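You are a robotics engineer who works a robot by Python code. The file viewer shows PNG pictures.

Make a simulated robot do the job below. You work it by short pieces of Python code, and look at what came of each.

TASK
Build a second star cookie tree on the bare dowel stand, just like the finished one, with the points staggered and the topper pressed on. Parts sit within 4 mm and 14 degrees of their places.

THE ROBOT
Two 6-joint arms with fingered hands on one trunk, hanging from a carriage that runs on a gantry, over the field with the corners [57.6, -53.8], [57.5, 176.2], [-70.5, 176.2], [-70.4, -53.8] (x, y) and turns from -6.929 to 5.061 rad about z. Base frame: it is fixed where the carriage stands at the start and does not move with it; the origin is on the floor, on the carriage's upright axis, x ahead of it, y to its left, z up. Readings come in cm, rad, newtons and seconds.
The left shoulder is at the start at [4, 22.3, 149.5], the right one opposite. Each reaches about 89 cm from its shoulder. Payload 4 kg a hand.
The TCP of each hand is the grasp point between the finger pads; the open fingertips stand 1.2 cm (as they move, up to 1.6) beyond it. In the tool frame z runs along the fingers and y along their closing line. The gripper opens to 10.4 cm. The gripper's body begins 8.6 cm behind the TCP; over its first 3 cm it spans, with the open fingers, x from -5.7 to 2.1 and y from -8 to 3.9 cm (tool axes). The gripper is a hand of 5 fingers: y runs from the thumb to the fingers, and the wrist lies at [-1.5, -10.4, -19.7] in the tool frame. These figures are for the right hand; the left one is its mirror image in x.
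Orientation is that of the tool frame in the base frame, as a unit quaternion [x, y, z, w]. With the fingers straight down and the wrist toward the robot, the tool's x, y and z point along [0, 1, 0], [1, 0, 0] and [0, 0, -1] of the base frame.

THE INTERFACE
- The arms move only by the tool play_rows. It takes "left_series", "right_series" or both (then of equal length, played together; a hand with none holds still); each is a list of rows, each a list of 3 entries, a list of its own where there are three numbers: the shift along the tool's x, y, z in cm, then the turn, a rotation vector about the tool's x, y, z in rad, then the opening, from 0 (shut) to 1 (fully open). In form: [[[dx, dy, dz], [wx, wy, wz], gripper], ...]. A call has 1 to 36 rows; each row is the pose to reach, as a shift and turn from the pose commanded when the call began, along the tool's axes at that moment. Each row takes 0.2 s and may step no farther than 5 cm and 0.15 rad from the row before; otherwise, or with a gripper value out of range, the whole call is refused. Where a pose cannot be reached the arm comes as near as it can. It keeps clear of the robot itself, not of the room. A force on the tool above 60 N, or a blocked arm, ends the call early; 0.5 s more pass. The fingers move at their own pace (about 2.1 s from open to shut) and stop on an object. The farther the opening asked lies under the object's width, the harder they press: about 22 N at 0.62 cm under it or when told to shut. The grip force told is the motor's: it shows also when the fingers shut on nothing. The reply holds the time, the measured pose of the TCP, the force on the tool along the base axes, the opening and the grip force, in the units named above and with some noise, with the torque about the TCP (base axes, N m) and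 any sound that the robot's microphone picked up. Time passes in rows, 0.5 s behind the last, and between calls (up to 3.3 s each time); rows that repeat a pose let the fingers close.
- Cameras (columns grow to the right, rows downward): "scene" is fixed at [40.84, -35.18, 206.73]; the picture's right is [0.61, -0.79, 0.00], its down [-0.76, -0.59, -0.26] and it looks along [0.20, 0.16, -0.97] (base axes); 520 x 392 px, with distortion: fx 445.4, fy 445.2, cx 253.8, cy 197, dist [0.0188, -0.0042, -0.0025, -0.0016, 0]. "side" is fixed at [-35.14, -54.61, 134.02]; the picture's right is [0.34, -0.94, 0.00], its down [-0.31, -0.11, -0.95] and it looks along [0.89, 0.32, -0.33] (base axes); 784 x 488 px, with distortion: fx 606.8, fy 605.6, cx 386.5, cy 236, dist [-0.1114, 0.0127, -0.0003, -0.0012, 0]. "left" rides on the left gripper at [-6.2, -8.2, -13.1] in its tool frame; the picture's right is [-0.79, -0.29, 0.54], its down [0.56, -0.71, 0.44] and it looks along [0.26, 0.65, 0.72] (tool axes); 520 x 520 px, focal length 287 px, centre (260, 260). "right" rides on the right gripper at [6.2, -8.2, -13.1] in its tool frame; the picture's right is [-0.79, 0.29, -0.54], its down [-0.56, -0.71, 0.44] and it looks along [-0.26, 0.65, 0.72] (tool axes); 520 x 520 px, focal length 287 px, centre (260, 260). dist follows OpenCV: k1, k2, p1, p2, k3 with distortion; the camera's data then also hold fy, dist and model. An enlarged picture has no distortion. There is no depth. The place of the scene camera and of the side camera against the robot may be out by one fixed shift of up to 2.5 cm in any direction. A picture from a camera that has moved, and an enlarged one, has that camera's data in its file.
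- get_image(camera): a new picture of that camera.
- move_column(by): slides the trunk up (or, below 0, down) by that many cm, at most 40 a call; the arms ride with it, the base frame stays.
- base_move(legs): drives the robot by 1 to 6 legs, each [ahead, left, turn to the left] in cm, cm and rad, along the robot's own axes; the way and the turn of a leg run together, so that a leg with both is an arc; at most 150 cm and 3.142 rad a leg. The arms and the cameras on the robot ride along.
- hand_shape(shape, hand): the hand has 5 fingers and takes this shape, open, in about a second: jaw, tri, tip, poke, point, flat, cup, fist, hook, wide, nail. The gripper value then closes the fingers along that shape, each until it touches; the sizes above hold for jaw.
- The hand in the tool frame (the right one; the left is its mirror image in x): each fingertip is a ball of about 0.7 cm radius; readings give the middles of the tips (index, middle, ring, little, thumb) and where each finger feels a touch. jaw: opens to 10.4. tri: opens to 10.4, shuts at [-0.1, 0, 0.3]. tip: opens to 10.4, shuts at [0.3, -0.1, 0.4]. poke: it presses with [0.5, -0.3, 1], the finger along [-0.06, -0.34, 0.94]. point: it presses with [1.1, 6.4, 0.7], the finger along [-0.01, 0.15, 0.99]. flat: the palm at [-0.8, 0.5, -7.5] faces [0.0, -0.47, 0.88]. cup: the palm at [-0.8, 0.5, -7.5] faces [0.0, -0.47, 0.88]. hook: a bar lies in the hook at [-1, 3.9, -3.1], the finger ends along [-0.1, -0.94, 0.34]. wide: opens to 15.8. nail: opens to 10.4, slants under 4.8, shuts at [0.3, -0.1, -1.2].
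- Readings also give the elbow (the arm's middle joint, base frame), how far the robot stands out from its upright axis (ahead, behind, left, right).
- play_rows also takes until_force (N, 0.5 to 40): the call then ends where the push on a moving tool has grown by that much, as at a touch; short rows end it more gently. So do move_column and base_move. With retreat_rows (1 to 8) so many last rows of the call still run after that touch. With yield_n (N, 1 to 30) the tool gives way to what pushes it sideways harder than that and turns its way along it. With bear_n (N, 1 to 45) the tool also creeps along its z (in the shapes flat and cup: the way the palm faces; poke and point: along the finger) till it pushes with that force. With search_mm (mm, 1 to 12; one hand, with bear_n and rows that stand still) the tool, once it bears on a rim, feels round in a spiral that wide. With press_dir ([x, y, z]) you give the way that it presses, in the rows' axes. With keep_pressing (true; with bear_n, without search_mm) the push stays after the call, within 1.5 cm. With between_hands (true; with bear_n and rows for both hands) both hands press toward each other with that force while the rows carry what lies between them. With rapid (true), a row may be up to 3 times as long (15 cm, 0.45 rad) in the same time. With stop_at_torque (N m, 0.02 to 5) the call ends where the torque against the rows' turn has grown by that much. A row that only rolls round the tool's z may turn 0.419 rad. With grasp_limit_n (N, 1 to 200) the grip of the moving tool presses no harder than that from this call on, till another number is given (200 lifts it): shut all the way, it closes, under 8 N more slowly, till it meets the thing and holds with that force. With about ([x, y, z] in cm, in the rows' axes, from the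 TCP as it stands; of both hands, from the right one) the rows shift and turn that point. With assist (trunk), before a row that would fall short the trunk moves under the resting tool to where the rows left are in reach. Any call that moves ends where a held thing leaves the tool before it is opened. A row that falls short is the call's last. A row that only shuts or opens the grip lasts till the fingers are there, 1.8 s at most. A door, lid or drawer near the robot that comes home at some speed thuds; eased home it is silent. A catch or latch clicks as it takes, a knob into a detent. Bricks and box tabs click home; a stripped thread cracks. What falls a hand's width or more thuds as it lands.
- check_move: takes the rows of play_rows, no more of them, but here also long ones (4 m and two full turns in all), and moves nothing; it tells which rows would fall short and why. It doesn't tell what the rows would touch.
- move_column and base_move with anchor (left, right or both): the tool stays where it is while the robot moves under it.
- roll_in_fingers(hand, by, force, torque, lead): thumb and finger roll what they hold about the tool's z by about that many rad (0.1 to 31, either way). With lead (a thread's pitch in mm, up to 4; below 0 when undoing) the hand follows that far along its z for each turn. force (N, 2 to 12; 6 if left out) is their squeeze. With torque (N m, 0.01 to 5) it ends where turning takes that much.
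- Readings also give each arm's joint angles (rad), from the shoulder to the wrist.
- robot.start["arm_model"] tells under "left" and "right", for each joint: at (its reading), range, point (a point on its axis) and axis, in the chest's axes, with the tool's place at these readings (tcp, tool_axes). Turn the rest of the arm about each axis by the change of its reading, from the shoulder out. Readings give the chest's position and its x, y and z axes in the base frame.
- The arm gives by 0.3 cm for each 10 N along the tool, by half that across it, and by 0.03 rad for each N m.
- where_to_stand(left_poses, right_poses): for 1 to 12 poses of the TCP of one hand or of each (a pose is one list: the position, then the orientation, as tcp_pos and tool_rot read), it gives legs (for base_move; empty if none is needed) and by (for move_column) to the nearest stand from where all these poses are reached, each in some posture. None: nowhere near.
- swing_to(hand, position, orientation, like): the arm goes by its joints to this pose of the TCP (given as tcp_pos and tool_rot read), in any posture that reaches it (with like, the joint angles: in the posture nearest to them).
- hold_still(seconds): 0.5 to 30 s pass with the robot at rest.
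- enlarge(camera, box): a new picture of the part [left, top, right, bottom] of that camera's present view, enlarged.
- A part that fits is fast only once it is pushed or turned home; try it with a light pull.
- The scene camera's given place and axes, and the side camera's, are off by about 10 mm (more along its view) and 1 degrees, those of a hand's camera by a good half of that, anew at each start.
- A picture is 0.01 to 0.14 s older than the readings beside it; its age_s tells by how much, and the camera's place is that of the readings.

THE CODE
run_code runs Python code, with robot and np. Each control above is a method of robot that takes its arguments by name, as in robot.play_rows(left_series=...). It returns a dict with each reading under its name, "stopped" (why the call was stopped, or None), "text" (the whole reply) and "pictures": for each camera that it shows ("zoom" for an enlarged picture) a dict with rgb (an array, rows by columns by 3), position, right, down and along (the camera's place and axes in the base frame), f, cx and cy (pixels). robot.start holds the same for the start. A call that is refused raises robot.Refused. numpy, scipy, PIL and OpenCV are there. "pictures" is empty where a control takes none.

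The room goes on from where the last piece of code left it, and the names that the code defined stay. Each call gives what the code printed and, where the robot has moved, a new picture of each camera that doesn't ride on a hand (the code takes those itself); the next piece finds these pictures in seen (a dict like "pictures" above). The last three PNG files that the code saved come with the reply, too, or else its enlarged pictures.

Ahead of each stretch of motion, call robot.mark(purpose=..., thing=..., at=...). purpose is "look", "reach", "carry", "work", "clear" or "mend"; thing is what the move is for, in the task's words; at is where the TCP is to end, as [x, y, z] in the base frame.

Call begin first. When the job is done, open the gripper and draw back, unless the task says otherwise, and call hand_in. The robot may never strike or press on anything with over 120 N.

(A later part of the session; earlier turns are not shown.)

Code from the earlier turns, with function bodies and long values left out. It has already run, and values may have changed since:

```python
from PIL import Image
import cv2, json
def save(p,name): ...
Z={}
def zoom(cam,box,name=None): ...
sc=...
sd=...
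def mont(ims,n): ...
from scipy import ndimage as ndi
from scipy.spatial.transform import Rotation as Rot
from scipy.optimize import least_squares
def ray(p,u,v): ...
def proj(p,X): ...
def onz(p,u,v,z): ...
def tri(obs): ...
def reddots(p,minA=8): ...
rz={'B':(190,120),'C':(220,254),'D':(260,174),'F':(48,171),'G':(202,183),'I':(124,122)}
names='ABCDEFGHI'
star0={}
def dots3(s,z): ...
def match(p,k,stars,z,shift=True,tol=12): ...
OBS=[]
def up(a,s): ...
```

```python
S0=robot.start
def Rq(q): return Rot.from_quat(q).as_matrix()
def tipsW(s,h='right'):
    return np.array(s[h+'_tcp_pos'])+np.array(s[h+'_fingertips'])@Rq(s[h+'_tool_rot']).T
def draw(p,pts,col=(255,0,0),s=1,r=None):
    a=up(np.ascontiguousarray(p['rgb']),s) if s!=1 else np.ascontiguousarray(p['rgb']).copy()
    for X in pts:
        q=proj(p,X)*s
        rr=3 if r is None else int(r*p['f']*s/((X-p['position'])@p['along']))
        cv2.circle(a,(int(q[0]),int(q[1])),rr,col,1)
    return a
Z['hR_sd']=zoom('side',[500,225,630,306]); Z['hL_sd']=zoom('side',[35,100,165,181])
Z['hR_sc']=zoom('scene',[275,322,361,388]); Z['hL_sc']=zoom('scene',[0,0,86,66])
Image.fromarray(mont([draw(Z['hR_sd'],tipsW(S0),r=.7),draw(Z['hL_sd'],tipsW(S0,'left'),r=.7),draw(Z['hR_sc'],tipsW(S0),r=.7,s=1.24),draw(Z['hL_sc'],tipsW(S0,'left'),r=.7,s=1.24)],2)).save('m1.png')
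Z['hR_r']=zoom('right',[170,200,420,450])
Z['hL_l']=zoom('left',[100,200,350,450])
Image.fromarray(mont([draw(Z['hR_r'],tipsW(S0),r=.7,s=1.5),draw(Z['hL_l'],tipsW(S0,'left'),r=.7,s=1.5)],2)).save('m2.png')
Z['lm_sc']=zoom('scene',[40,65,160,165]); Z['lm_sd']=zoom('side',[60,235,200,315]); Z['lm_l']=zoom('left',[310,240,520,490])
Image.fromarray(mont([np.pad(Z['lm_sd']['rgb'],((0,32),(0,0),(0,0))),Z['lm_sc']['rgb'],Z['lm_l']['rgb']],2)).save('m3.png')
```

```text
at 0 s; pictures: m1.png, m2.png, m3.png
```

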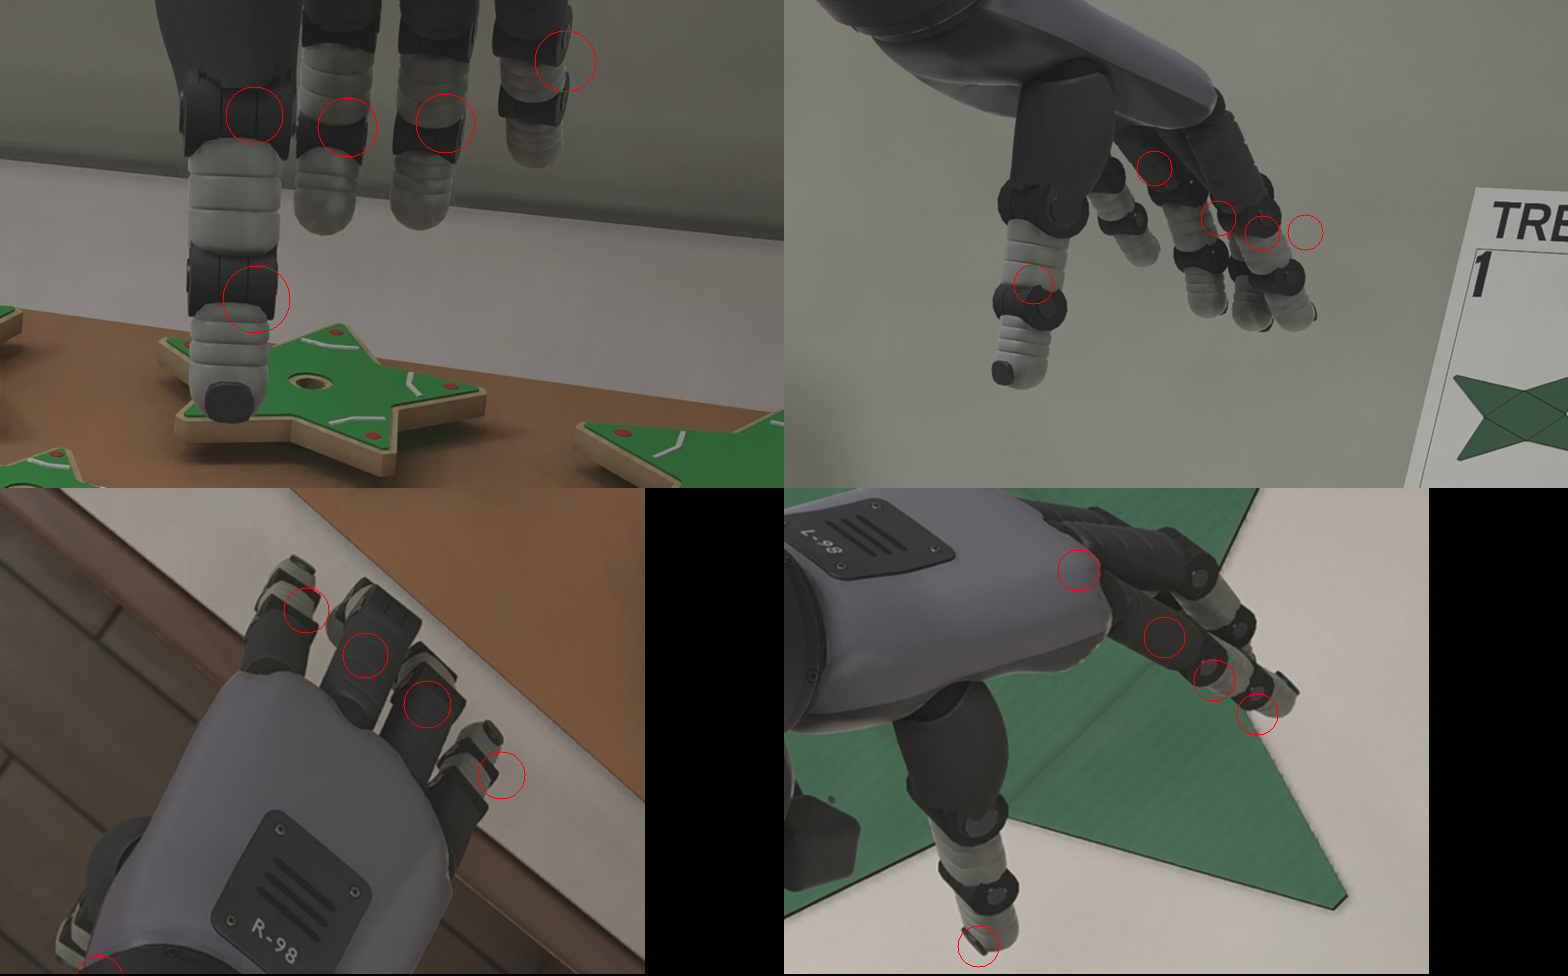

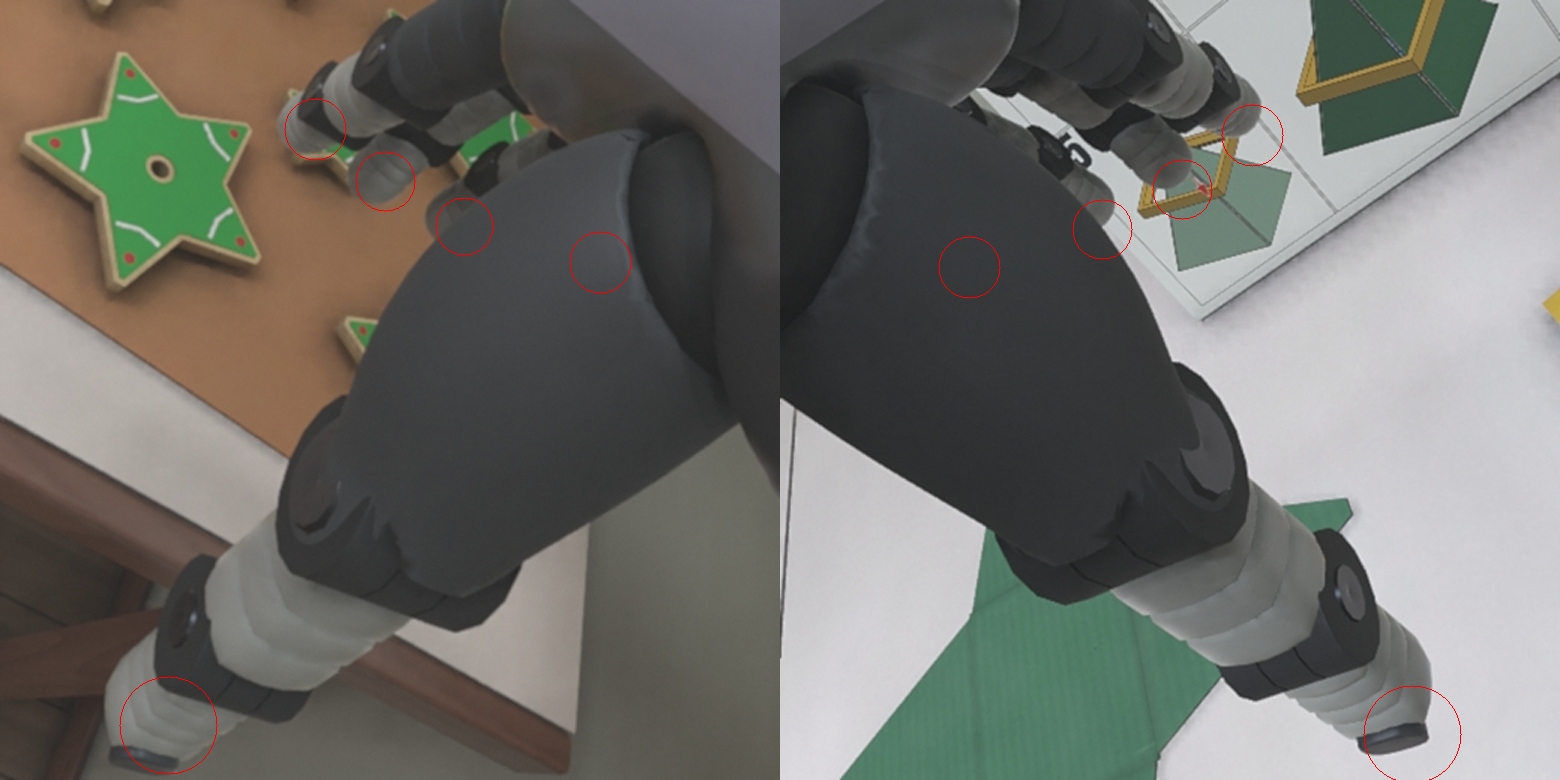

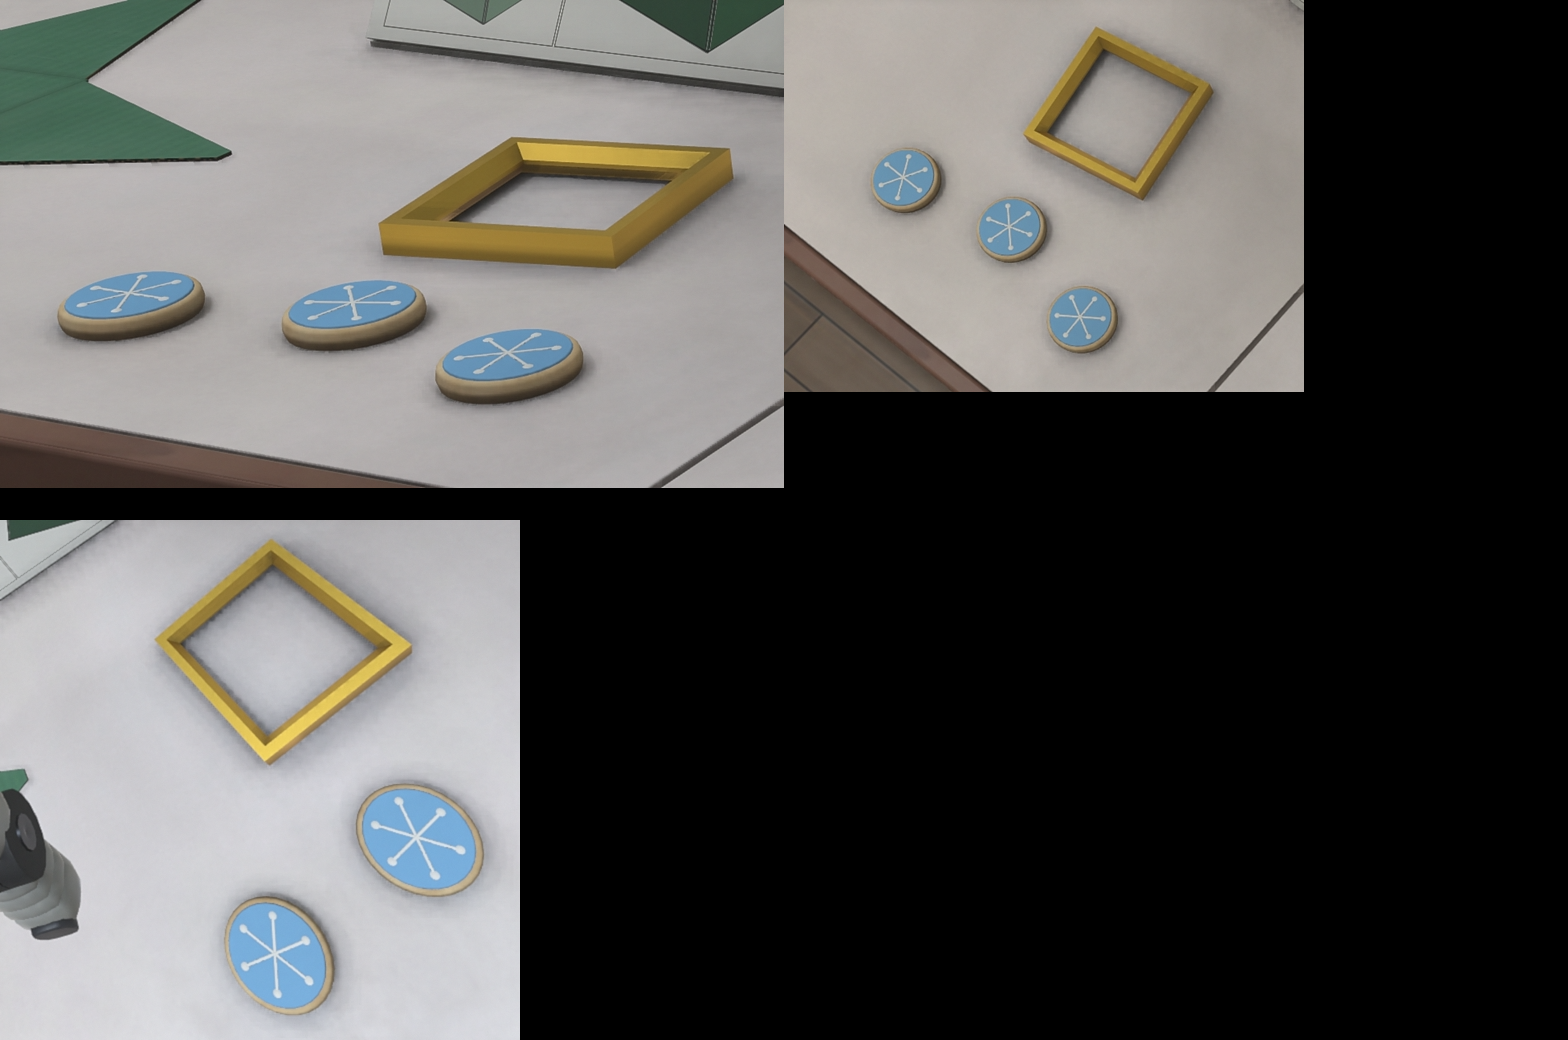

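```python
# general bundle adjustment.  picture key -> camera name in CAM; hand pictures carry their given pose
CAM={}
for k in Z:
    p=Z[k]
    if np.allclose(p['position'],S0['pictures']['scene']['position']): CAM[k]='scene'
    elif np.allclose(p['position'],S0['pictures']['side']['position']): CAM[k]='side'
    elif p['position'][1]<0: CAM[k]='right'
    else: CAM[k]='left'
GRP={k:0 for k in Z if CAM[k]=='right'}   # one group for each resting pose of the hand
def corr(p,d,g=None):
    B=np.stack([p['right'],p['down'],p['along']],1)
    U,_,Vt=np.linalg.svd(B); B=U@Vt
    q=dict(p); pos=p['position']+B@d[:3]
    B2=B@Rot.from_rotvec(d[3:6]).as_matrix()
    if g is not None:
        pos=pos+g[:3]; B2=Rot.from_rotvec(g[3:6]).as_matrix()@B2
    q['position']=pos; q['right'],q['down'],q['along']=B2.T
    return q
DOT=[(k,s,i,u+.5,v+.5) for k,cam,s,i,u,v in OBS]
tR,tL=tipsW(S0),tipsW(S0,'left')
KNOWN=[('hR_sd',tR[4],229,385),('hR_sd',tR[1],325,205),('hR_sd',tR[2],420,201),('hR_sd',tR[3],535,140),
('hL_sd',tL[4],238,363),('hL_sd',tL[0],510,310),('hL_sd',tL[1],468,311),('hL_sd',tL[2],422,298),('hL_sd',tL[3],359,250),
('hR_sc',tR[0],296/1.24,87/1.24),('hR_sc',tR[3],483/1.24,250/1.24),('hL_sc',tL[4],209/1.24,440/1.24),('hL_sc',tL[0],493/1.24,209/1.24),
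('hR_r',tR[0],308/1.5,128/1.5),('hR_r',tR[1],380/1.5,170/1.5),('hR_r',tR[4],158/1.5,712/1.5),('hR_r',tR[2],455/1.5,213/1.5),
('hL_l',tL[0],450/1.5,105/1.5),('hL_l',tL[1],383/1.5,160/1.5),('hL_l',tL[4],602/1.5,690/1.5),('hL_l',tL[2],307/1.5,200/1.5)]
FREE={'f1':[('lm_sd',380,222),('lm_sc',240,134),('lm_l',268,243)],'f2':[('lm_sd',614,232),('lm_sc',357,196),('lm_l',411,127)],
'f3':[('lm_sd',731,149),('lm_sc',427,87),('lm_l',272,20)],'f4':[('lm_sd',513,138),('lm_sc',313,28),('lm_l',155,119)],
'c1':[('lm_sd',130,292),('lm_sc',119,177),('lm_l',274,433)],'c2':[('lm_sd',351,301),('lm_sc',225,227),('lm_l',417,317)],'c3':[('lm_sd',509,352),('lm_sc',296,317)],
'dtip':[('t_stand',218,101),('s_c',374.5,37)],'dbase':[('t_stand',247.5,189.5),('s_c',389,349.5)]}
cams=['scene','side','right','left']
SOL={}
def BA(verbose=True):
    global SOL
    fk=list(FREE); gs=sorted(set(GRP.values()))
    x0=np.zeros(24+3+1+36+3*len(fk)+6*len(gs))
    x0[27]=SOL.get('z',87)
    for i,c in enumerate(cams): x0[6*i:6*i+6]=SOL.get(c,np.zeros(6))
    x0[28:64]=np.array([SOL.get('stars',star0)[k] for k in names]).ravel()
    for i,k in enumerate(fk): x0[64+3*i:67+3*i]=SOL.get('pts',{}).get(k,tri([(Z[a],u,v) for a,u,v in FREE[k]])[0])
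    og=64+3*len(fk)
    byk={}
    for k,s,i,u,v in DOT: byk.setdefault(k,[]).append((names.index(s),i,u,v))
    byk={k:np.array(v) for k,v in byk.items()}
    used=set(byk)|{a[0] for a in KNOWN}|{a[0] for k in fk for a in FREE[k]}
    def res(x,parts=False):
        C={k:corr(Z[k],x[6*cams.index(CAM[k]):][:6],x[og+6*gs.index(GRP[k]):][:6] if k in GRP else None) for k in used}
        st=x[28:64].reshape(9,4); r={}
        for k,a in byk.items():
            s=st[a[:,0].astype(int)]; an=s[:,2]+a[:,1]*2*np.pi/5
            X=np.stack([s[:,0]+s[:,3]*np.cos(an),s[:,1]+s[:,3]*np.sin(an),np.full(len(a),x[27])],1)
            sg=max(0.6,Z[k]['f']*0.0004)
            r[k]=((proj(C[k],X)-a[:,2:])/sg).ravel()
        r['known']=np.concatenate([(proj(C[k],X)-[u,v])*((X-C[k]['position'])@C[k]['along'])/C[k]['f']/0.2 for k,X,u,v in KNOWN])
        for i,k in enumerate(fk):
            r['F'+k]=np.concatenate([(proj(C[a],x[64+3*i:67+3*i])-[u,v])/1.5 for a,u,v in FREE[k]])
        pr=[]
        for i,c in enumerate(cams):
            d=x[6*i:6*i+6]
            if i<2:
                p=S0['pictures'][c]; B=np.stack([p['right'],p['down'],p['along']],1)
                pr+=list((d[:3]-B.T@x[24:27])/[.7,.7,1.4])+list(d[3:]/0.012)
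            else: pr+=list(d[:3]/.4)+list(d[3:]/0.008)
        pr+=list(x[24:27]/1.5)
        for j in range(len(gs)): pr+=list(x[og+6*j:og+6*j+3]/.05)+list(x[og+6*j+3:og+6*j+6]/.0015)
        r['prior']=np.array(pr)
        return r if parts else np.concatenate(list(r.values()))
    o=least_squares(res,x0,loss='soft_l1',f_scale=2,x_scale='jac')
    x=o.x
    SOL={c:x[6*i:6*i+6] for i,c in enumerate(cams)}
    SOL['z']=x[27]; SOL['stars']={k:x[28+4*i:32+4*i] for i,k in enumerate(names)}
    SOL['pts']={k:x[64+3*i:67+3*i] for i,k in enumerate(fk)}
    SOL['g']={g:x[og+6*j:og+6*j+6] for j,g in enumerate(gs)}
    sd_=np.sqrt(np.diag(np.linalg.pinv(o.jac.T@o.jac)))
    if verbose:
        print({k:round(float(np.sqrt((v**2).mean())),1) for k,v in res(x,True).items()})
        for i,c in enumerate(cams): print(c,np.round(SOL[c][:3],2),np.round(np.degrees(SOL[c][3:]),2),'+-',np.round(sd_[6*i:6*i+3],2))
        print('z',round(x[27],2),'+-',round(sd_[27],2),'xy sd',np.round(sd_[28:30],2))
        for k in names: s=SOL['stars'][k]; print(k,np.round(s[:2],2),round(np.degrees(s[2]),1),round(s[3],3))
        for k in fk:
            if k[0] in 'dt': print(k,np.round(SOL['pts'][k],2))
def CC(k): return corr(Z[k],SOL[CAM[k]],SOL['g'].get(GRP.get(k,-1)))
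BA()
```

```text
{'scA': 0.1, 'sdA': 0.1, 'scB': 0.1, 'sdB': 0.3, 'r0B': 0.1, 'scC': 0.1, 'sdC': 0.1, 'r0C': 0.1, 'scD': 0.1, 'sdD': 0.7, 'r0D': 0.1, 'scE': 0.1, 'sdE': 0.1, 'scF': 0.2, 'sdF': 0.1, 'r0F': 0.1, 'scG': 0.1, 'sdG': 0.1, 'r0G': 0.1, 'scH': 0.1, 'sdH': 0.2, 'scI': 0.1, 'sdI': 0.2, 'r0I': 0.3, 'known': 0.4, 'Ff1': 0.6, 'Ff2': 1.2, 'Ff3': 0.3, 'Ff4': 0.4, 'Fc1': 0.3, 'Fc2': 0.5, 'Fc3': 0.3, 'Fdtip': 0.0, 'Fdbase': 0.2, 'prior': 0.5}
scene [-0.32 -0.11 -1.2 ] [-0.37  0.21 -0.42] +- [0.32 0.34 0.16]
side [ 0.34 -1.2  -0.42] [0.53 0.09 0.49] +- [0.19 0.11 0.15]
right [ 0.07  0.08 -0.29] [-0.33  0.25  0.08] +- [0.09 0.09 0.12]
left [ 0.3   0.51 -0.23] [-0.3   0.26  0.26] +- [0.16 0.16 0.19]
z 87.89 +- 0.1 xy sd [0.16 0.11]
A [ 74.38 -64.72] -3.0 5.926
B [ 76.97 -33.78] 20.1 5.463
C [ 56.1  -49.74] -29.0 4.995
D [ 77.68 -49.35] -5.9 4.537
E [ 54.76 -66.2 ] 17.0 4.069
F [ 51.94 -27.59] 15.9 3.601
G [ 66.04 -41.74] -8.9 3.139
H [ 65.25 -57.22] 14.0 2.677
I [ 66.23 -28.23] -34.9 2.218
dtip [ 57.55  -8.75 104.92]
dbase [57.53 -8.78 88.12]
at 0 s; pictures: none, as the robot has not moved
```

```python
# finished tree: fit centre, yaw of first layer, z0 and pitch to the red dots
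def treepts(x):
    return np.concatenate([dots3([x[0],x[1],x[2]+(i%2)*np.pi/5,SOL['stars'][k][3]],x[3]+i*x[4]) for i,k in enumerate(names)])
cT=CC('treeT'); c1=CC('treeS1'); c2=CC('treeS2')
Xa,_=tri([(cT,644/2.5,806/2.5),(c1,200+(1218-768)/2,657/2)]); Xi,_=tri([(cT,656/2.5,346/2.5),(c2,200+381/2,454/2)])
print(Xa,Xi)
dirv=(Xa-Xi)[:2]; dirv/=np.linalg.norm(dirv)
x0=[*(Xa[:2]-dirv*5.926),np.arctan2(dirv[1],dirv[0]),Xa[2],(Xi[2]-Xa[2])/8]
dd=[(c,reddots(c)) for c in (cT,c1,c2)]
def rs(x):
    P=treepts(x);r=[]
    for c,d in dd:
        q=proj(c,P);D=d[:,None,:2]+.5-q[None];j=np.linalg.norm(D,axis=2).argmin(1);r.append(D[np.arange(len(d)),j].ravel())
    return np.concatenate(r)
o=least_squares(rs,x0,loss='soft_l1'); TREE=o.x
print('tree',np.round(TREE,3),'yaw',np.degrees(TREE[2])%72,'med res',np.median(np.abs(o.fun)),len(o.fun))
zs=SOL['z']
# outline of star A, F, I from the scene pictures
for k,tips,nots in (('A',[(164,46),(354,64),(416,255),(259,357),(100,224)],[(259,96),(345,169),(311,267),(205,257),(174,153)]),):
    c=CC('sc'+k); s=SOL['stars'][k]
    print([round(np.linalg.norm(onz(c,u,v,zs-.1)[:2]-s[:2]),2) for u,v in tips],[round(np.linalg.norm(onz(c,u,v,zs-.1)[:2]-s[:2]),2) for u,v in nots])
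print('mat corner',tri([(CC('scF'),1170-1040,544-392),(CC('sdF'),950-784,293)]))
print('topper tip',tri([(CC('scT'),268,187),(CC('sdT'),1182-784,616-488)]))
print('topper L',tri([(CC('scT'),224,162),(CC('sdT'),1102-784,653-488)]))
print('topper R',tri([(CC('scT'),303,229),(CC('sdT'),1259-784,677-488)]))
print('model tip',tri([(cT,664/2.5,83/2.5),(c2,200+345/2,108/2)]))
print('model L',tri([(cT,568/2.5,60/2.5),(c2,200+229/2,188/2)]))
print('model R',tri([(cT,762/2.5,192/2.5),(c2,200+466/2,201/2)]))
Image.fromarray(up(Z['r0F']['rgb'],2)).save('m1.png')
Z['r0T']=zoom('right',[92,160,188,256]); CAM['r0T']='right'; GRP['r0T']=0
Image.fromarray(mont([up(Z['r0T']['rgb'][130:390,130:390],3),up(Z['sdT']['rgb'][100:360,260:520],3)],2)).save('m2.png')
```

```text
[78.85330993 -6.25338549 89.7613679 ] [ 81.80527933  -4.05791134 103.44030393]
tree [83.62 -2.77 -2.51 89.78  1.71] yaw 0.16107671234058785 med res 0.21147421313639825 134
[np.float64(7.42), np.float64(7.42), np.float64(7.38), np.float64(7.35), np.float64(7.42)] [np.float64(4.17), np.float64(4.08), np.float64(3.98), np.float64(4.01), np.float64(4.0)]
mat corner (array([ 50.09793389, -21.45286481,  86.04501225]), [np.float64(0.017493891609043338), np.float64(0.01749389160904602)])
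topper tip (array([ 53.97302759, -37.55524738,  91.91627459]), [np.float64(0.017046906335251518), np.float64(0.01704690633524578)])
topper L (array([ 53.79604151, -35.37874961,  90.51269116]), [np.float64(0.00977576939960819), np.float64(0.009775769399612364)])
topper R (array([ 53.62706158, -39.86726478,  90.55870289]), [np.float64(0.0007484240430775191), np.float64(0.0007484240430893003)])
model tip (array([ 83.62042861,  -2.74898168, 109.31372008]), [np.float64(0.025813966868235717), np.float64(0.02581396686822311)])
model L (array([ 83.57685961,  -0.49845165, 107.70739803]), [np.float64(0.04415886031954318), np.float64(0.04415886031954971)])
model R (array([ 83.70530516,  -4.99684632, 107.74047013]), [np.float64(0.0519761591123659), np.float64(0.05197615911236494)])
at 0 s; pictures: m1.png, m2.png
```

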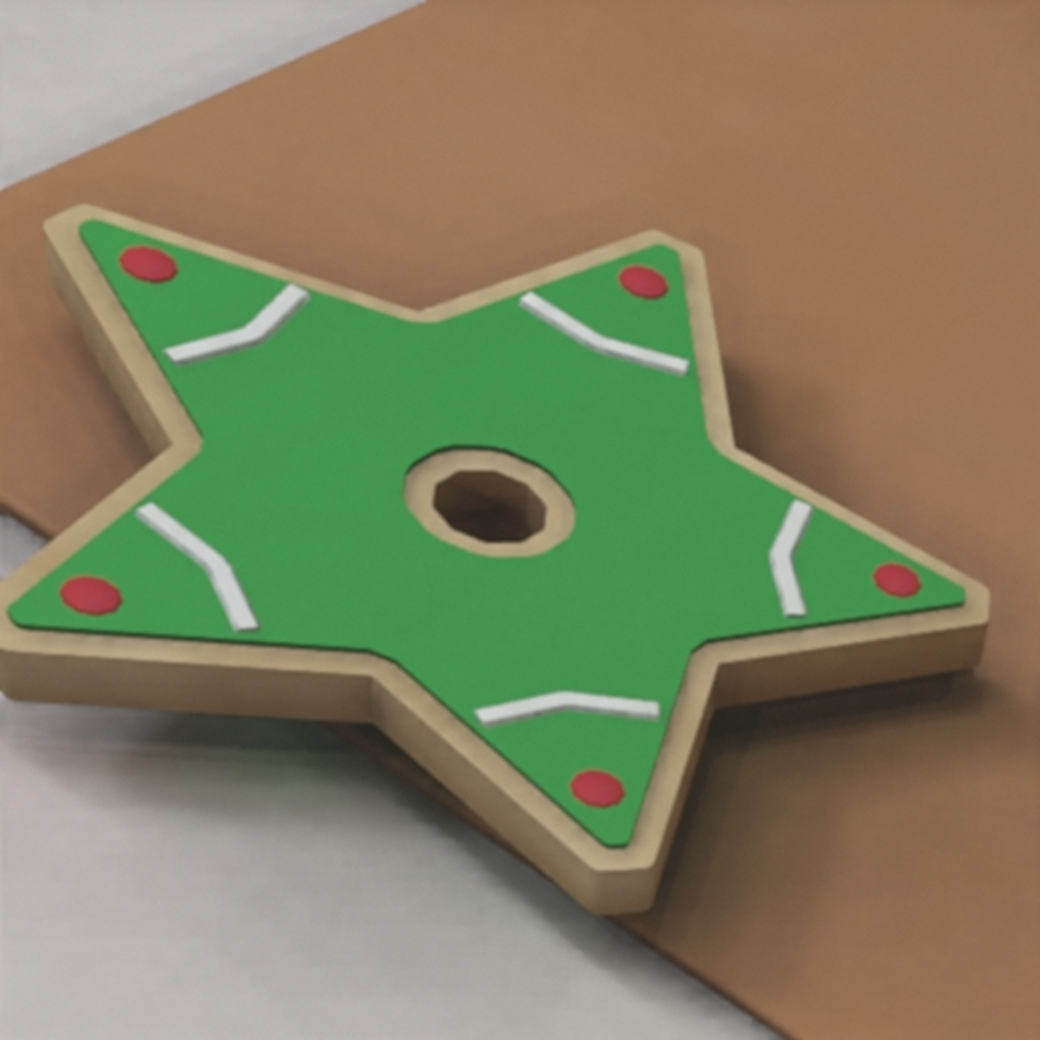

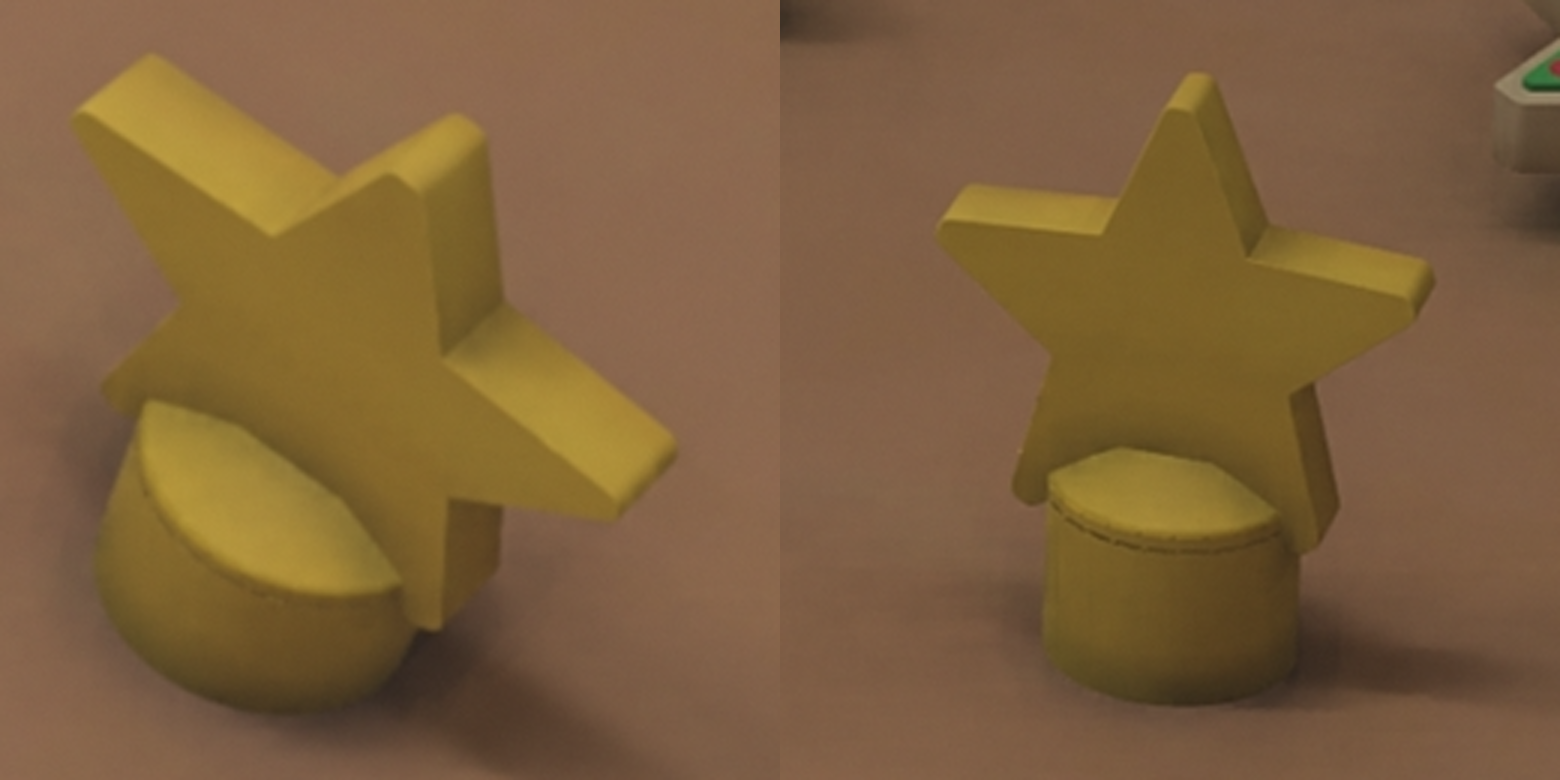

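```python
def rect(c,cen,z,half,n=600):
    g=np.linspace(-half,half,n)
    X=np.stack(np.broadcast_arrays(cen[0]-g[:,None],cen[1]-g[None,:],z),-1)
    q=proj(c,X).astype(np.float32)-.5
    return cv2.remap(np.ascontiguousarray(c['rgb']),q[...,0],q[...,1],cv2.INTER_CUBIC)
def prof(c,cen,z,ang,rr):
    X=np.stack([cen[0]+rr*np.cos(ang),cen[1]+rr*np.sin(ang),np.full(len(rr),z)],1)
    q=proj(c,X)-.5
    return np.stack([ndi.map_coordinates(c['rgb'][...,j].astype(float),[q[:,1],q[:,0]],order=1) for j in range(3)],1)
ims=[]
RIN={k:SOL['stars'][k][3]*4.03/5.926 for k in names}
for k in 'ACFI':
    s=SOL['stars'][k]; c=CC(('sd' if k=='A' else 'r0')+k); half=s[3]*1.35
    a=rect(c,s[:2],zs-.13,half)
    sc_=300/half
    for r_ in (RIN[k],0.5,s[3]*1.25): cv2.circle(a,(300,300),int(round(r_*sc_)),(255,0,255),1)
    ims.append(a)
Image.fromarray(mont(ims,2)).save('m1.png')
c=CC('treeS1'); D=SOL['pts']['dtip']
Z['dow']=zoom('side',[252,205,382,286]); CAM['dow']='side'; c=CC('dow')
for z in (104.8,104.5,104.2,103.5,101,98,95):
    rr=np.linspace(-.8,.8,161); n_=np.cross([0,0,1],D-c['position']); an=np.arctan2(n_[1],n_[0])
    pr=prof(c,D[:2],z,an,rr); s=(pr[:,0]-pr[:,2])/(pr.sum(1)); m=s>0.085
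    print(z,np.round([rr[m].min(),rr[m].max()],2) if m.any() else None)
# arm model
AM=S0['arm_model']
def FK(q,h='right',all_=False):
    m=AM[h]; R=np.eye(3); t=np.zeros(3); pts=[]
    for i in range(7):
        p=np.array(m['point'][i]); pts.append(R@p+t)
        a=np.array(m['axis'][i]); n=np.linalg.norm(a)
        if n<.5: continue
        Ri=Rot.from_rotvec(a/n*(q[i]-m['at'][i])).as_matrix()
        t=R@(p-Ri@p)+t; R=R@Ri
    P=R@np.array(m['tcp'])+t; Ro=R@np.array(m['tool_axes']).T
    return (P,Ro,np.array(pts)) if all_ else (P,Ro)
JI=[0,1,3,4,5,6]
def IK(P,R,q0,chest,h='right',head=0.):
    Rh=Rot.from_rotvec([0,0,head]).as_matrix()
    P=Rh.T@(np.array(P)-chest); R=Rh.T@R
    rg=np.array(AM[h]['range'])[JI]
    def f(x):
        q=np.zeros(7);q[JI]=x;p,r=FK(q,h)
        return np.concatenate([p-P,30*Rot.from_matrix(r@R.T).as_rotvec()])
    o=least_squares(f,np.clip(np.array(q0)[JI],rg[:,0]+1e-3,rg[:,1]-1e-3),bounds=(rg[:,0],rg[:,1]))
    q=np.zeros(7);q[JI]=o.x
    return q,np.linalg.norm(o.fun),np.minimum(o.x-rg[:,0],rg[:,1]-o.x).min(),np.linalg.svd(o.jac)[1][-1]
print(FK(S0['right_joint angles']))
```

```text
104.8 [-0.26  0.27]
104.5 [-0.4   0.39]
104.2 [-0.39  0.4 ]
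103.5 [-0.39  0.39]
101 [-0.39  0.37]
98 [-0.39  0.37]
95 [-0.39  0.36]
(array([ 39.21724151, -49.84577298, -43.04180503]), array([[-1.85303641e-03,  9.99998303e-01,  5.39380071e-06],
       [ 9.99998309e-01,  1.85303724e-03, -1.65817565e-04],
       [-1.65827279e-04,  5.04652540e-06, -1.00000001e+00]]))
at 0 s; pictures: m1.png
```

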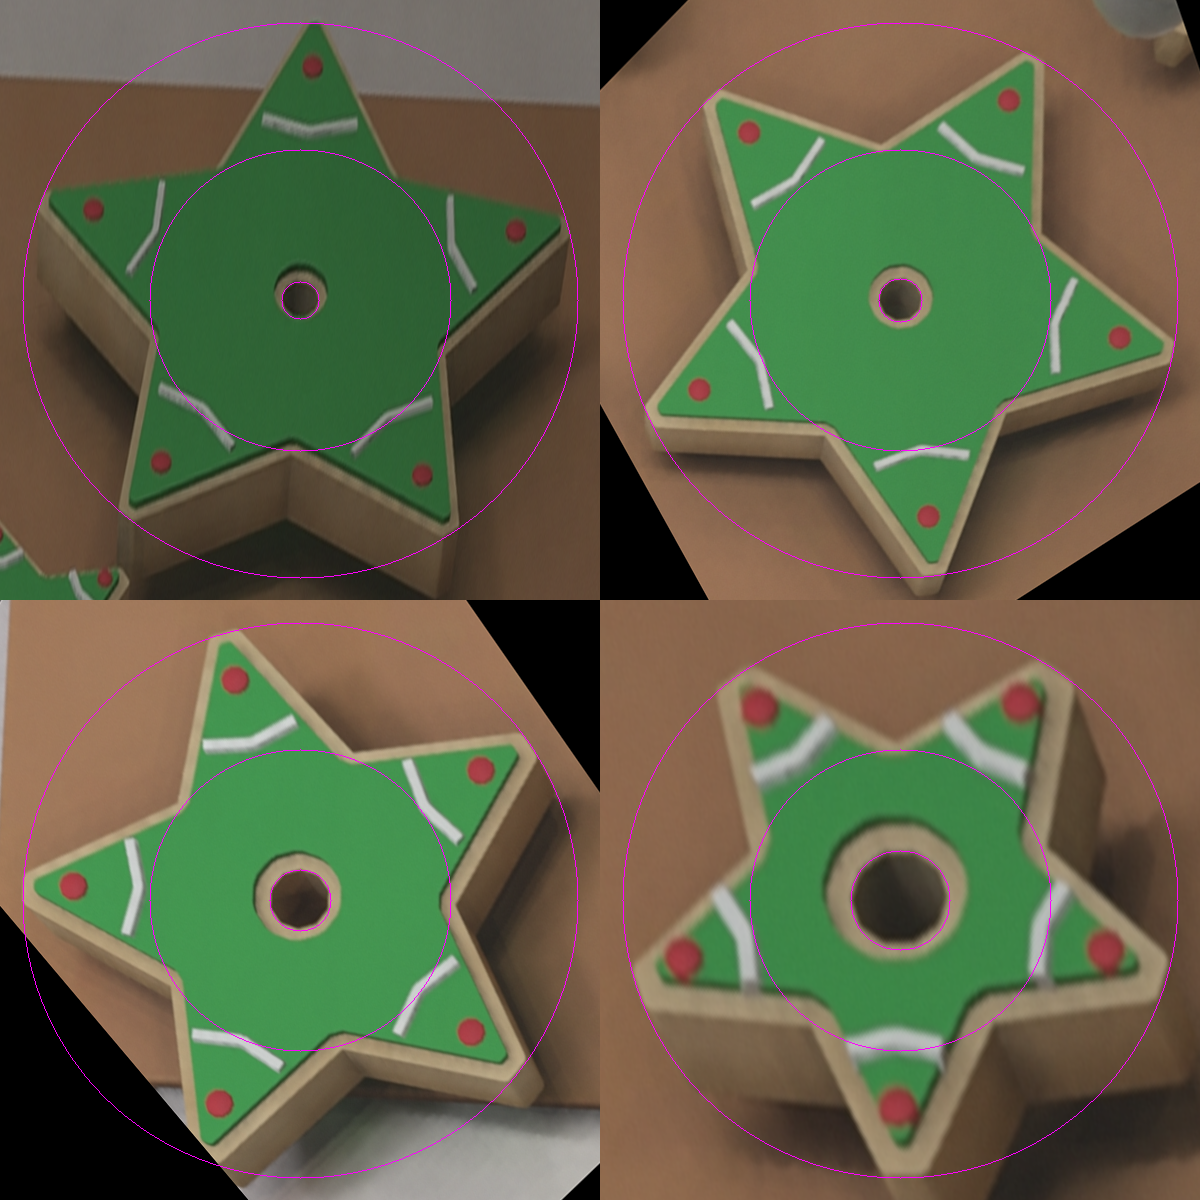

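```python
RIN={k:SOL['stars'][k][3]*0.666+0.1 for k in names}
def Rtool(psi,al):
    # closing line at heading psi (deg), hand leaned by al (deg) to its little-finger side
    p=np.radians(psi); y=np.array([np.cos(p),np.sin(p),0]); x=np.array([-np.sin(p),np.cos(p),0]); z=np.array([0,0,-1.])
    a=np.radians(al)
    return np.stack([x*np.cos(a)-z*np.sin(a),y,z*np.cos(a)+x*np.sin(a)],1)
PSI={'A':-21,'B':2,'C':25,'D':-24,'E':-1,'F':-2,'G':-27,'H':-4,'I':19}
def poses(al):
    out=[]
    for i,k in enumerate(names):
        s=SOL['stars'][k]
        out.append((k,[s[0],s[1]-1,87.3],Rtool(PSI[k],al)))
    out.append(('T',[53.8,-37.6,90],Rtool(0,0)))
    for ps in (-18,18):
        for z in (89.2,108): out.append((f'P{ps}_{z}',[57.5,-10,z],Rtool(ps,al)))
    return out
q0=S0['right_joint angles']
import time; t=time.time()
for ch in ([0,0,135],[0,0,125],[10,-10,140],[10,-10,130],[15,-15,149.5],[15,-15,140],[10,-20,135],[20,-15,149.5],[20,-15,140]):
    r=[IK(P,R,q0,np.array(ch,float)) for n,P,R in poses(20)]
    print(ch,'err',np.round([a[1] for a in r],1).max(),'margin',np.round([a[2] for a in r],2),'sv',np.round(min(a[3] for a in r),1))
print(time.time()-t)
print(robot.where_to_stand(right_poses=[list(P)+list(Rot.from_matrix(R).as_quat()) for n,P,R in poses(20) if n not in('T','G')])['text'])
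c=CC('lm_sd'); 
```

```text
[0, 0, 135] err 15.2 margin [0.28 0.26 0.33 0.24 0.34 0.65 0.72 0.31 0.62 0.72 0.03 0.   0.23 0.  ] sv 0.0
[0, 0, 125] err 17.1 margin [0.27 0.   0.51 0.23 0.34 0.54 0.77 0.31 0.63 0.13 0.   0.   0.   0.  ] sv 0.0
[10, -10, 140] err 17.3 margin [0.29 0.49 0.85 0.6  1.04 0.33 0.57 0.97 0.46 0.42 0.   0.   0.   0.  ] sv 0.0
[10, -10, 130] err 19.7 margin [0.65 0.51 0.81 0.7  1.07 0.3  0.61 0.93 0.47 0.   0.   0.   0.   0.  ] sv 4.0
[15, -15, 149.5] err 21.7 margin [0.3  0.41 0.87 0.48 0.99 0.2  0.44 0.86 0.36 0.26 0.   0.   0.   0.  ] sv 0.0
[15, -15, 140] err 22.5 margin [0.86 0.4  0.84 0.6  0.91 0.12 0.45 0.97 0.34 0.21 0.   0.   0.   0.  ] sv 6.1
[10, -20, 135] err 29.4 margin [0.81 0.31 0.75 0.5  0.87 0.   0.31 0.86 0.21 0.   0.   0.   0.   0.  ] sv 5.9
[20, -15, 149.5] err 20.0 margin [0.48 0.41 0.93 0.59 0.97 0.19 0.44 0.91 0.35 0.25 0.   0.   0.   0.  ] sv 1.7
[20, -15, 140] err 21.7 margin [0.97 0.4  0.7  0.63 0.67 0.08 0.46 0.92 0.33 0.18 0.   0.   0.   0.  ] sv 4.8
11.12683391571045
legs: None
by: None
at 0 s; pictures: scene, side
```

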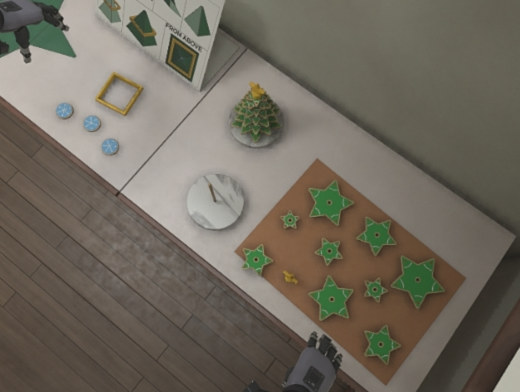

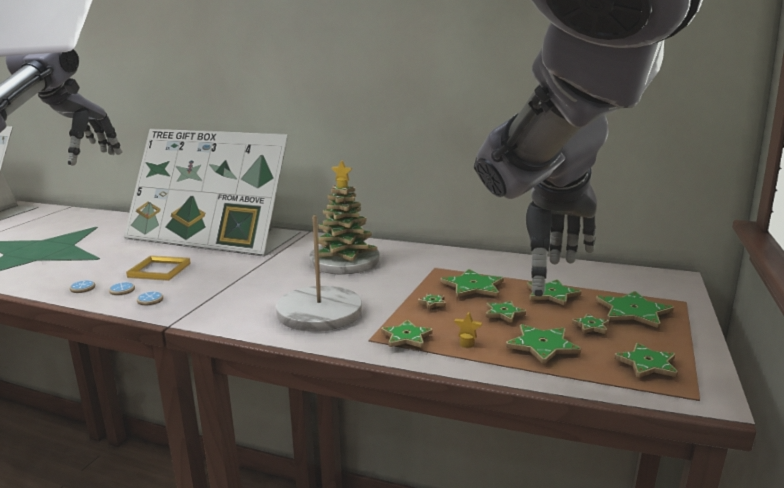

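```python
def _rod(a,t):
    K=np.array([[0,-a[2],a[1]],[a[2],0,-a[0]],[-a[1],a[0],0]])
    return np.eye(3)+np.sin(t)[:,None,None]*K+(1-np.cos(t))[:,None,None]*(K@K)
def FKb(Q,h='right'):
    m=AM[h];n=len(Q);R=np.tile(np.eye(3),(n,1,1));t=np.zeros((n,3));ps=[];ax=[]
    for j,i in enumerate(JI):
        p=np.array(m['point'][i]);a=np.array(m['axis'][i]);a=a/np.linalg.norm(a)
        ps.append(R@p+t);ax.append(R@a)
        Ri=_rod(a,Q[:,j]-m['at'][i]); t=np.einsum('nij,nj->ni',R,p-Ri@p)+t; R=R@Ri
    return R@np.array(m['tcp'])+t,R@np.array(m['tool_axes']).T,np.stack(ps,1),np.stack(ax,1)
def IKb(P,R,Q0,h='right',it=40):
    rg=np.array(AM[h]['range'])[JI];Q=np.array(Q0,float).copy()
    for _ in range(it):
        p,r,ps,ax=FKb(Q,h)
        e=np.concatenate([P-p,30*Rot.from_matrix(R@r.transpose(0,2,1)).as_rotvec()],1)
        J=np.concatenate([np.cross(ax,p[:,None]-ps),30*ax],2).transpose(0,2,1)
        dq=np.linalg.solve(J.transpose(0,2,1)@J+4*np.eye(6),np.einsum('nij,ni->nj',J,e)[...,None])[...,0]
        dq*=np.minimum(1,0.3/np.maximum(1e-9,np.abs(dq).max(1)))[:,None]
        Q=np.clip(Q+dq,rg[:,0],rg[:,1])
    return Q,np.linalg.norm(e,axis=1),np.minimum(Q-rg[:,0],rg[:,1]-Q).min(1),np.linalg.svd(J,compute_uv=False)[:,-1],ps
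def evalst(stands,PS):
    P=np.array([p for n,p,r in PS],float);R=np.array([r for n,p,r in PS])
    st=np.array(stands,float);Rh=Rot.from_rotvec(np.outer(st[:,3],[0,0,1])).as_matrix()
    Pl=np.einsum('sji,spj->spi',Rh,P[None]-st[:,None,:3]).reshape(-1,3);Rl=np.einsum('sji,pjk->spik',Rh,R).reshape(-1,3,3)
    Q,e,m,sv,ps=IKb(Pl,Rl,np.tile([0.2,0.7,1.4,0.4,-0.9,0.5],(len(Pl),1)))
    sh=(len(st),len(PS));return Q.reshape(*sh,6),e.reshape(sh),m.reshape(sh),sv.reshape(sh)
def poses2(al,pl):
    out=[]
    for k in names:
        s=SOL['stars'][k]
        for ps in (PSI[k],PSI[k]+72 if PSI[k]<15 else PSI[k]-72): out.append((k,[s[0],s[1]-1,87.3],Rtool(ps,al)))
    for ps in pl:
        for z in (89.2,109): out.append((f'P{ps}_{z}',[57.5,-10,z],Rtool(ps,al)))
    return out
import itertools
stands=[(x,y,z,h) for x in (0,8,16,24) for y in (-20,-10,0,10) for z in (130,140,149.5) for h in (-.4,-.2,0,.2,.4)]
for al in (12,20):
  PS=poses2(al,(-18,54,18,90))
  Q,e,m,sv=evalst(stands,PS)
  good=np.where(e<.1,np.minimum(m,sv/12),-e/10)
  pick=good[:,:18].reshape(-1,9,2).max(2).min(1)
  pl=good[:,18:].reshape(-1,4,2).min(2)
  tot=np.minimum(pick,np.minimum(pl[:,:2].max(1),pl[:,2:].max(1)))
  print('al',al)
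  for i in np.argsort(-tot)[:10]: print(stands[i],round(tot[i],2),round(pick[i],2),np.round(pl[i],2))
```

```text
al 12
(8, -10, 140, 0.4) 0.12 0.19 [-1.    0.12  0.13 -0.2 ]
(8, -20, 149.5, 0.4) 0.01 0.01 [-1.81  0.12 -0.72  0.12]
(0, -20, 130, 0.4) 0.01 0.32 [-1.11  0.01  0.01 -0.49]
(16, -10, 149.5, 0.4) -0.03 -0.03 [-2.09  0.23 -0.33  0.05]
(0, -20, 140, 0.4) -0.03 -0.03 [-0.93  0.23  0.03  0.04]
(0, -10, 130, 0.4) -0.14 -0.14 [ 0.05  0.01  0.01 -0.54]
(24, -10, 149.5, 0.4) -0.18 0.1 [-4.23  0.03 -1.89 -0.18]
(0, -20, 130, 0.2) -0.24 0.25 [-2.7  -0.06 -1.44 -0.24]
(16, 0, 140, 0.4) -0.24 -0.11 [-0.35 -0.24 -0.7   0.16]
(16, 0, 140, 0.2) -0.26 -0.26 [-1.91  0.05  0.04 -0.59]
al 20
(0, -20, 130, 0.4) 0.03 0.06 [-1.03  0.03  0.09 -0.51]
(16, -20, 149.5, 0.4) -0.05 -0.05 [-4.08  0.02 -1.58 -0.05]
(8, -10, 140, 0.4) -0.06 -0.06 [-0.74  0.2   0.2  -0.27]
(0, -20, 140, 0.4) -0.09 -0.09 [-0.82  0.23  0.11  0.02]
(8, -20, 149.5, 0.4) -0.09 -0.09 [-1.66  0.22 -0.21  0.09]
(16, -10, 140, 0.4) -0.11 -0.06 [-5.31  0.08 -0.11 -0.4 ]
(16, -10, 149.5, 0.4) -0.2 -0.2 [-1.66  0.26  0.08  0.02]
(0, -10, 130, 0.4) -0.2 -0.2 [ 0.09  0.08  0.06 -0.63]
(24, -10, 149.5, 0.4) -0.21 0.18 [-8.65  0.08 -0.93 -0.21]
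(0, -20, 130, 0.2) -0.24 0.23 [-2.64  0.07 -0.99 -0.24]
at 0 s; pictures: none, as the robot has not moved
```

```python
stands=[(x,y,z,h) for x in (0,5,10,15,20) for y in (-35,-28,-21,-14,-7) for z in (132,138,144,149.5) for h in (.3,.45,.6,.75,.9)]
for al in (15,):
  PS=poses2(al,(-18,54,18,90))
  Q,e,m,sv=evalst(stands,PS)
  good=np.where(e<.1,np.minimum(m,sv/12),-e/10)
  pick=good[:,:18].reshape(-1,9,2).max(2).min(1)
  pl=good[:,18:].reshape(-1,4,2).min(2)
  tot=np.minimum(pick,np.minimum(pl[:,:2].max(1),pl[:,2:].max(1)))
  print('al',al)
  for i in np.argsort(-tot)[:12]: print(stands[i],round(tot[i],2),round(pick[i],2),np.round(pl[i],2))
i=np.argmax(tot)
for j,(n,p,r) in enumerate(PS): print(n,round(np.degrees(np.arctan2(r[1,1],r[0,1]))),np.round(Q[i,j],2),round(e[i,j],2),round(m[i,j],2),round(sv[i,j],1))
print(np.array(AM['right']['range'])[JI].T)
```

```text
al 15
(5, -35, 149.5, 0.75) 0.33 0.35 [-0.28  0.33  0.1   0.34]
(0, -35, 144, 0.75) 0.27 0.42 [0.05 0.43 0.21 0.27]
(0, -28, 138, 0.75) 0.26 0.26 [0.12 0.3  0.31 0.15]
(0, -35, 144, 0.9) 0.26 0.26 [0.23 0.51 0.42 0.35]
(5, -28, 144, 0.75) 0.22 0.26 [-0.08  0.38  0.21  0.22]
(10, -35, 149.5, 0.75) 0.19 0.34 [-1.13  0.19 -0.34  0.28]
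(0, -35, 149.5, 0.75) 0.19 0.19 [ 0.08  0.43  0.23 -0.15]
(5, -35, 144, 0.9) 0.18 0.18 [0.08 0.44 0.27 0.32]
(0, -35, 138, 0.6) 0.17 0.44 [-0.85  0.22  0.01  0.17]
(5, -21, 138, 0.6) 0.16 0.26 [-0.6   0.16  0.16  0.02]
(0, -28, 144, 0.6) 0.16 0.16 [-0.18  0.38  0.15  0.19]
(10, -28, 149.5, 0.6) 0.16 0.33 [-1.64  0.16 -0.64  0.19]
A -21 [-0.26  0.71  0.97  0.25 -0.29  1.31] 0.0 0.9 4.2
A 51 [ 0.35  0.85  0.22  1.77 -1.15 -1.48] 7.08 0.18 1.4
B 2 [ 0.24  0.34  0.91  0.15 -0.52  0.73] 0.0 0.74 7.4
B 74 [ 0.65  0.5   0.41  1.17 -1.1  -1.28] 5.0 0.38 2.7
C 25 [-0.63  0.62  1.62  0.56 -0.29  0.46] 0.0 0.53 5.1
C -47 [-0.46  0.25  1.58 -0.54 -1.02  2.06] 0.0 0.65 11.3
D -24 [ 0.04  0.5   0.96 -0.07 -0.56  1.41] 0.0 0.9 8.0
D 48 [ 0.38  0.71  0.52  1.52 -0.94 -1.09] 3.2 0.49 1.6
E -1 [-0.91  0.95  1.25 -2.02 -0.16  3.  ] 22.45 0.0 2.4
E 71 [-0.48  0.96  0.96  2.22 -0.99 -1.63] 0.0 0.64 5.5
F -2 [-0.28 -0.09  1.54 -0.56 -0.67  1.16] 0.0 0.32 8.2
F 70 [-0.13  0.28  1.57  0.85 -1.   -0.59] 0.0 0.68 10.9
G -27 [-0.18  0.29  1.36 -0.39 -0.81  1.64] 0.0 0.69 10.1
G 45 [-0.13  0.63  1.3   1.2  -0.69 -0.44] 0.0 1.03 6.7
H -4 [-0.51  0.66  1.32  0.02 -0.27  1.38] 0.0 0.64 4.2
H 68 [ 0.03  0.83  0.72  1.79 -1.12 -1.42] 0.0 0.68 3.3
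I 19 [ 0.02  0.24  1.3   0.22 -0.64  0.46] 0.0 0.64 9.6
I -53 [ 0.21 -0.01  0.97 -0.76 -1.14  2.08] 0.0 0.39 9.8
P-18_89.2 -18 [ 0.26 -0.27  0.91 -1.01 -0.87  1.72] 0.0 0.13 8.2
P-18_109 -18 [ 0.25 -0.4   1.56 -0.91 -1.3   1.16] 2.82 0.0 13.0
P54_89.2 54 [ 0.28 -0.04  1.16  0.38 -0.86 -0.27] 0.0 0.36 10.7
P54_109 54 [ 0.3  -0.07  1.77  0.26 -1.45 -0.05] 0.0 0.33 13.4
P18_89.2 18 [ 0.19 -0.19  1.14 -0.38 -0.66  0.72] 0.0 0.21 8.3
P18_109 18 [ 0.22 -0.31  1.76 -0.35 -1.28  0.46] 0.0 0.1 13.1
P90_89.2 90 [ 0.57  0.04  0.76  0.74 -1.14 -1.01] 0.0 0.45 5.3
P90_109 90 [ 0.47  0.06  1.54  0.68 -1.67 -0.56] 0.0 0.34 13.6
[[-1.15192 -0.40143  0.03491 -2.86234 -2.00713 -3.00197]
 [ 2.96706  2.56563  2.51327  2.86234  2.00713  3.00197]]
at 0 s; pictures: none, as the robot has not moved
```

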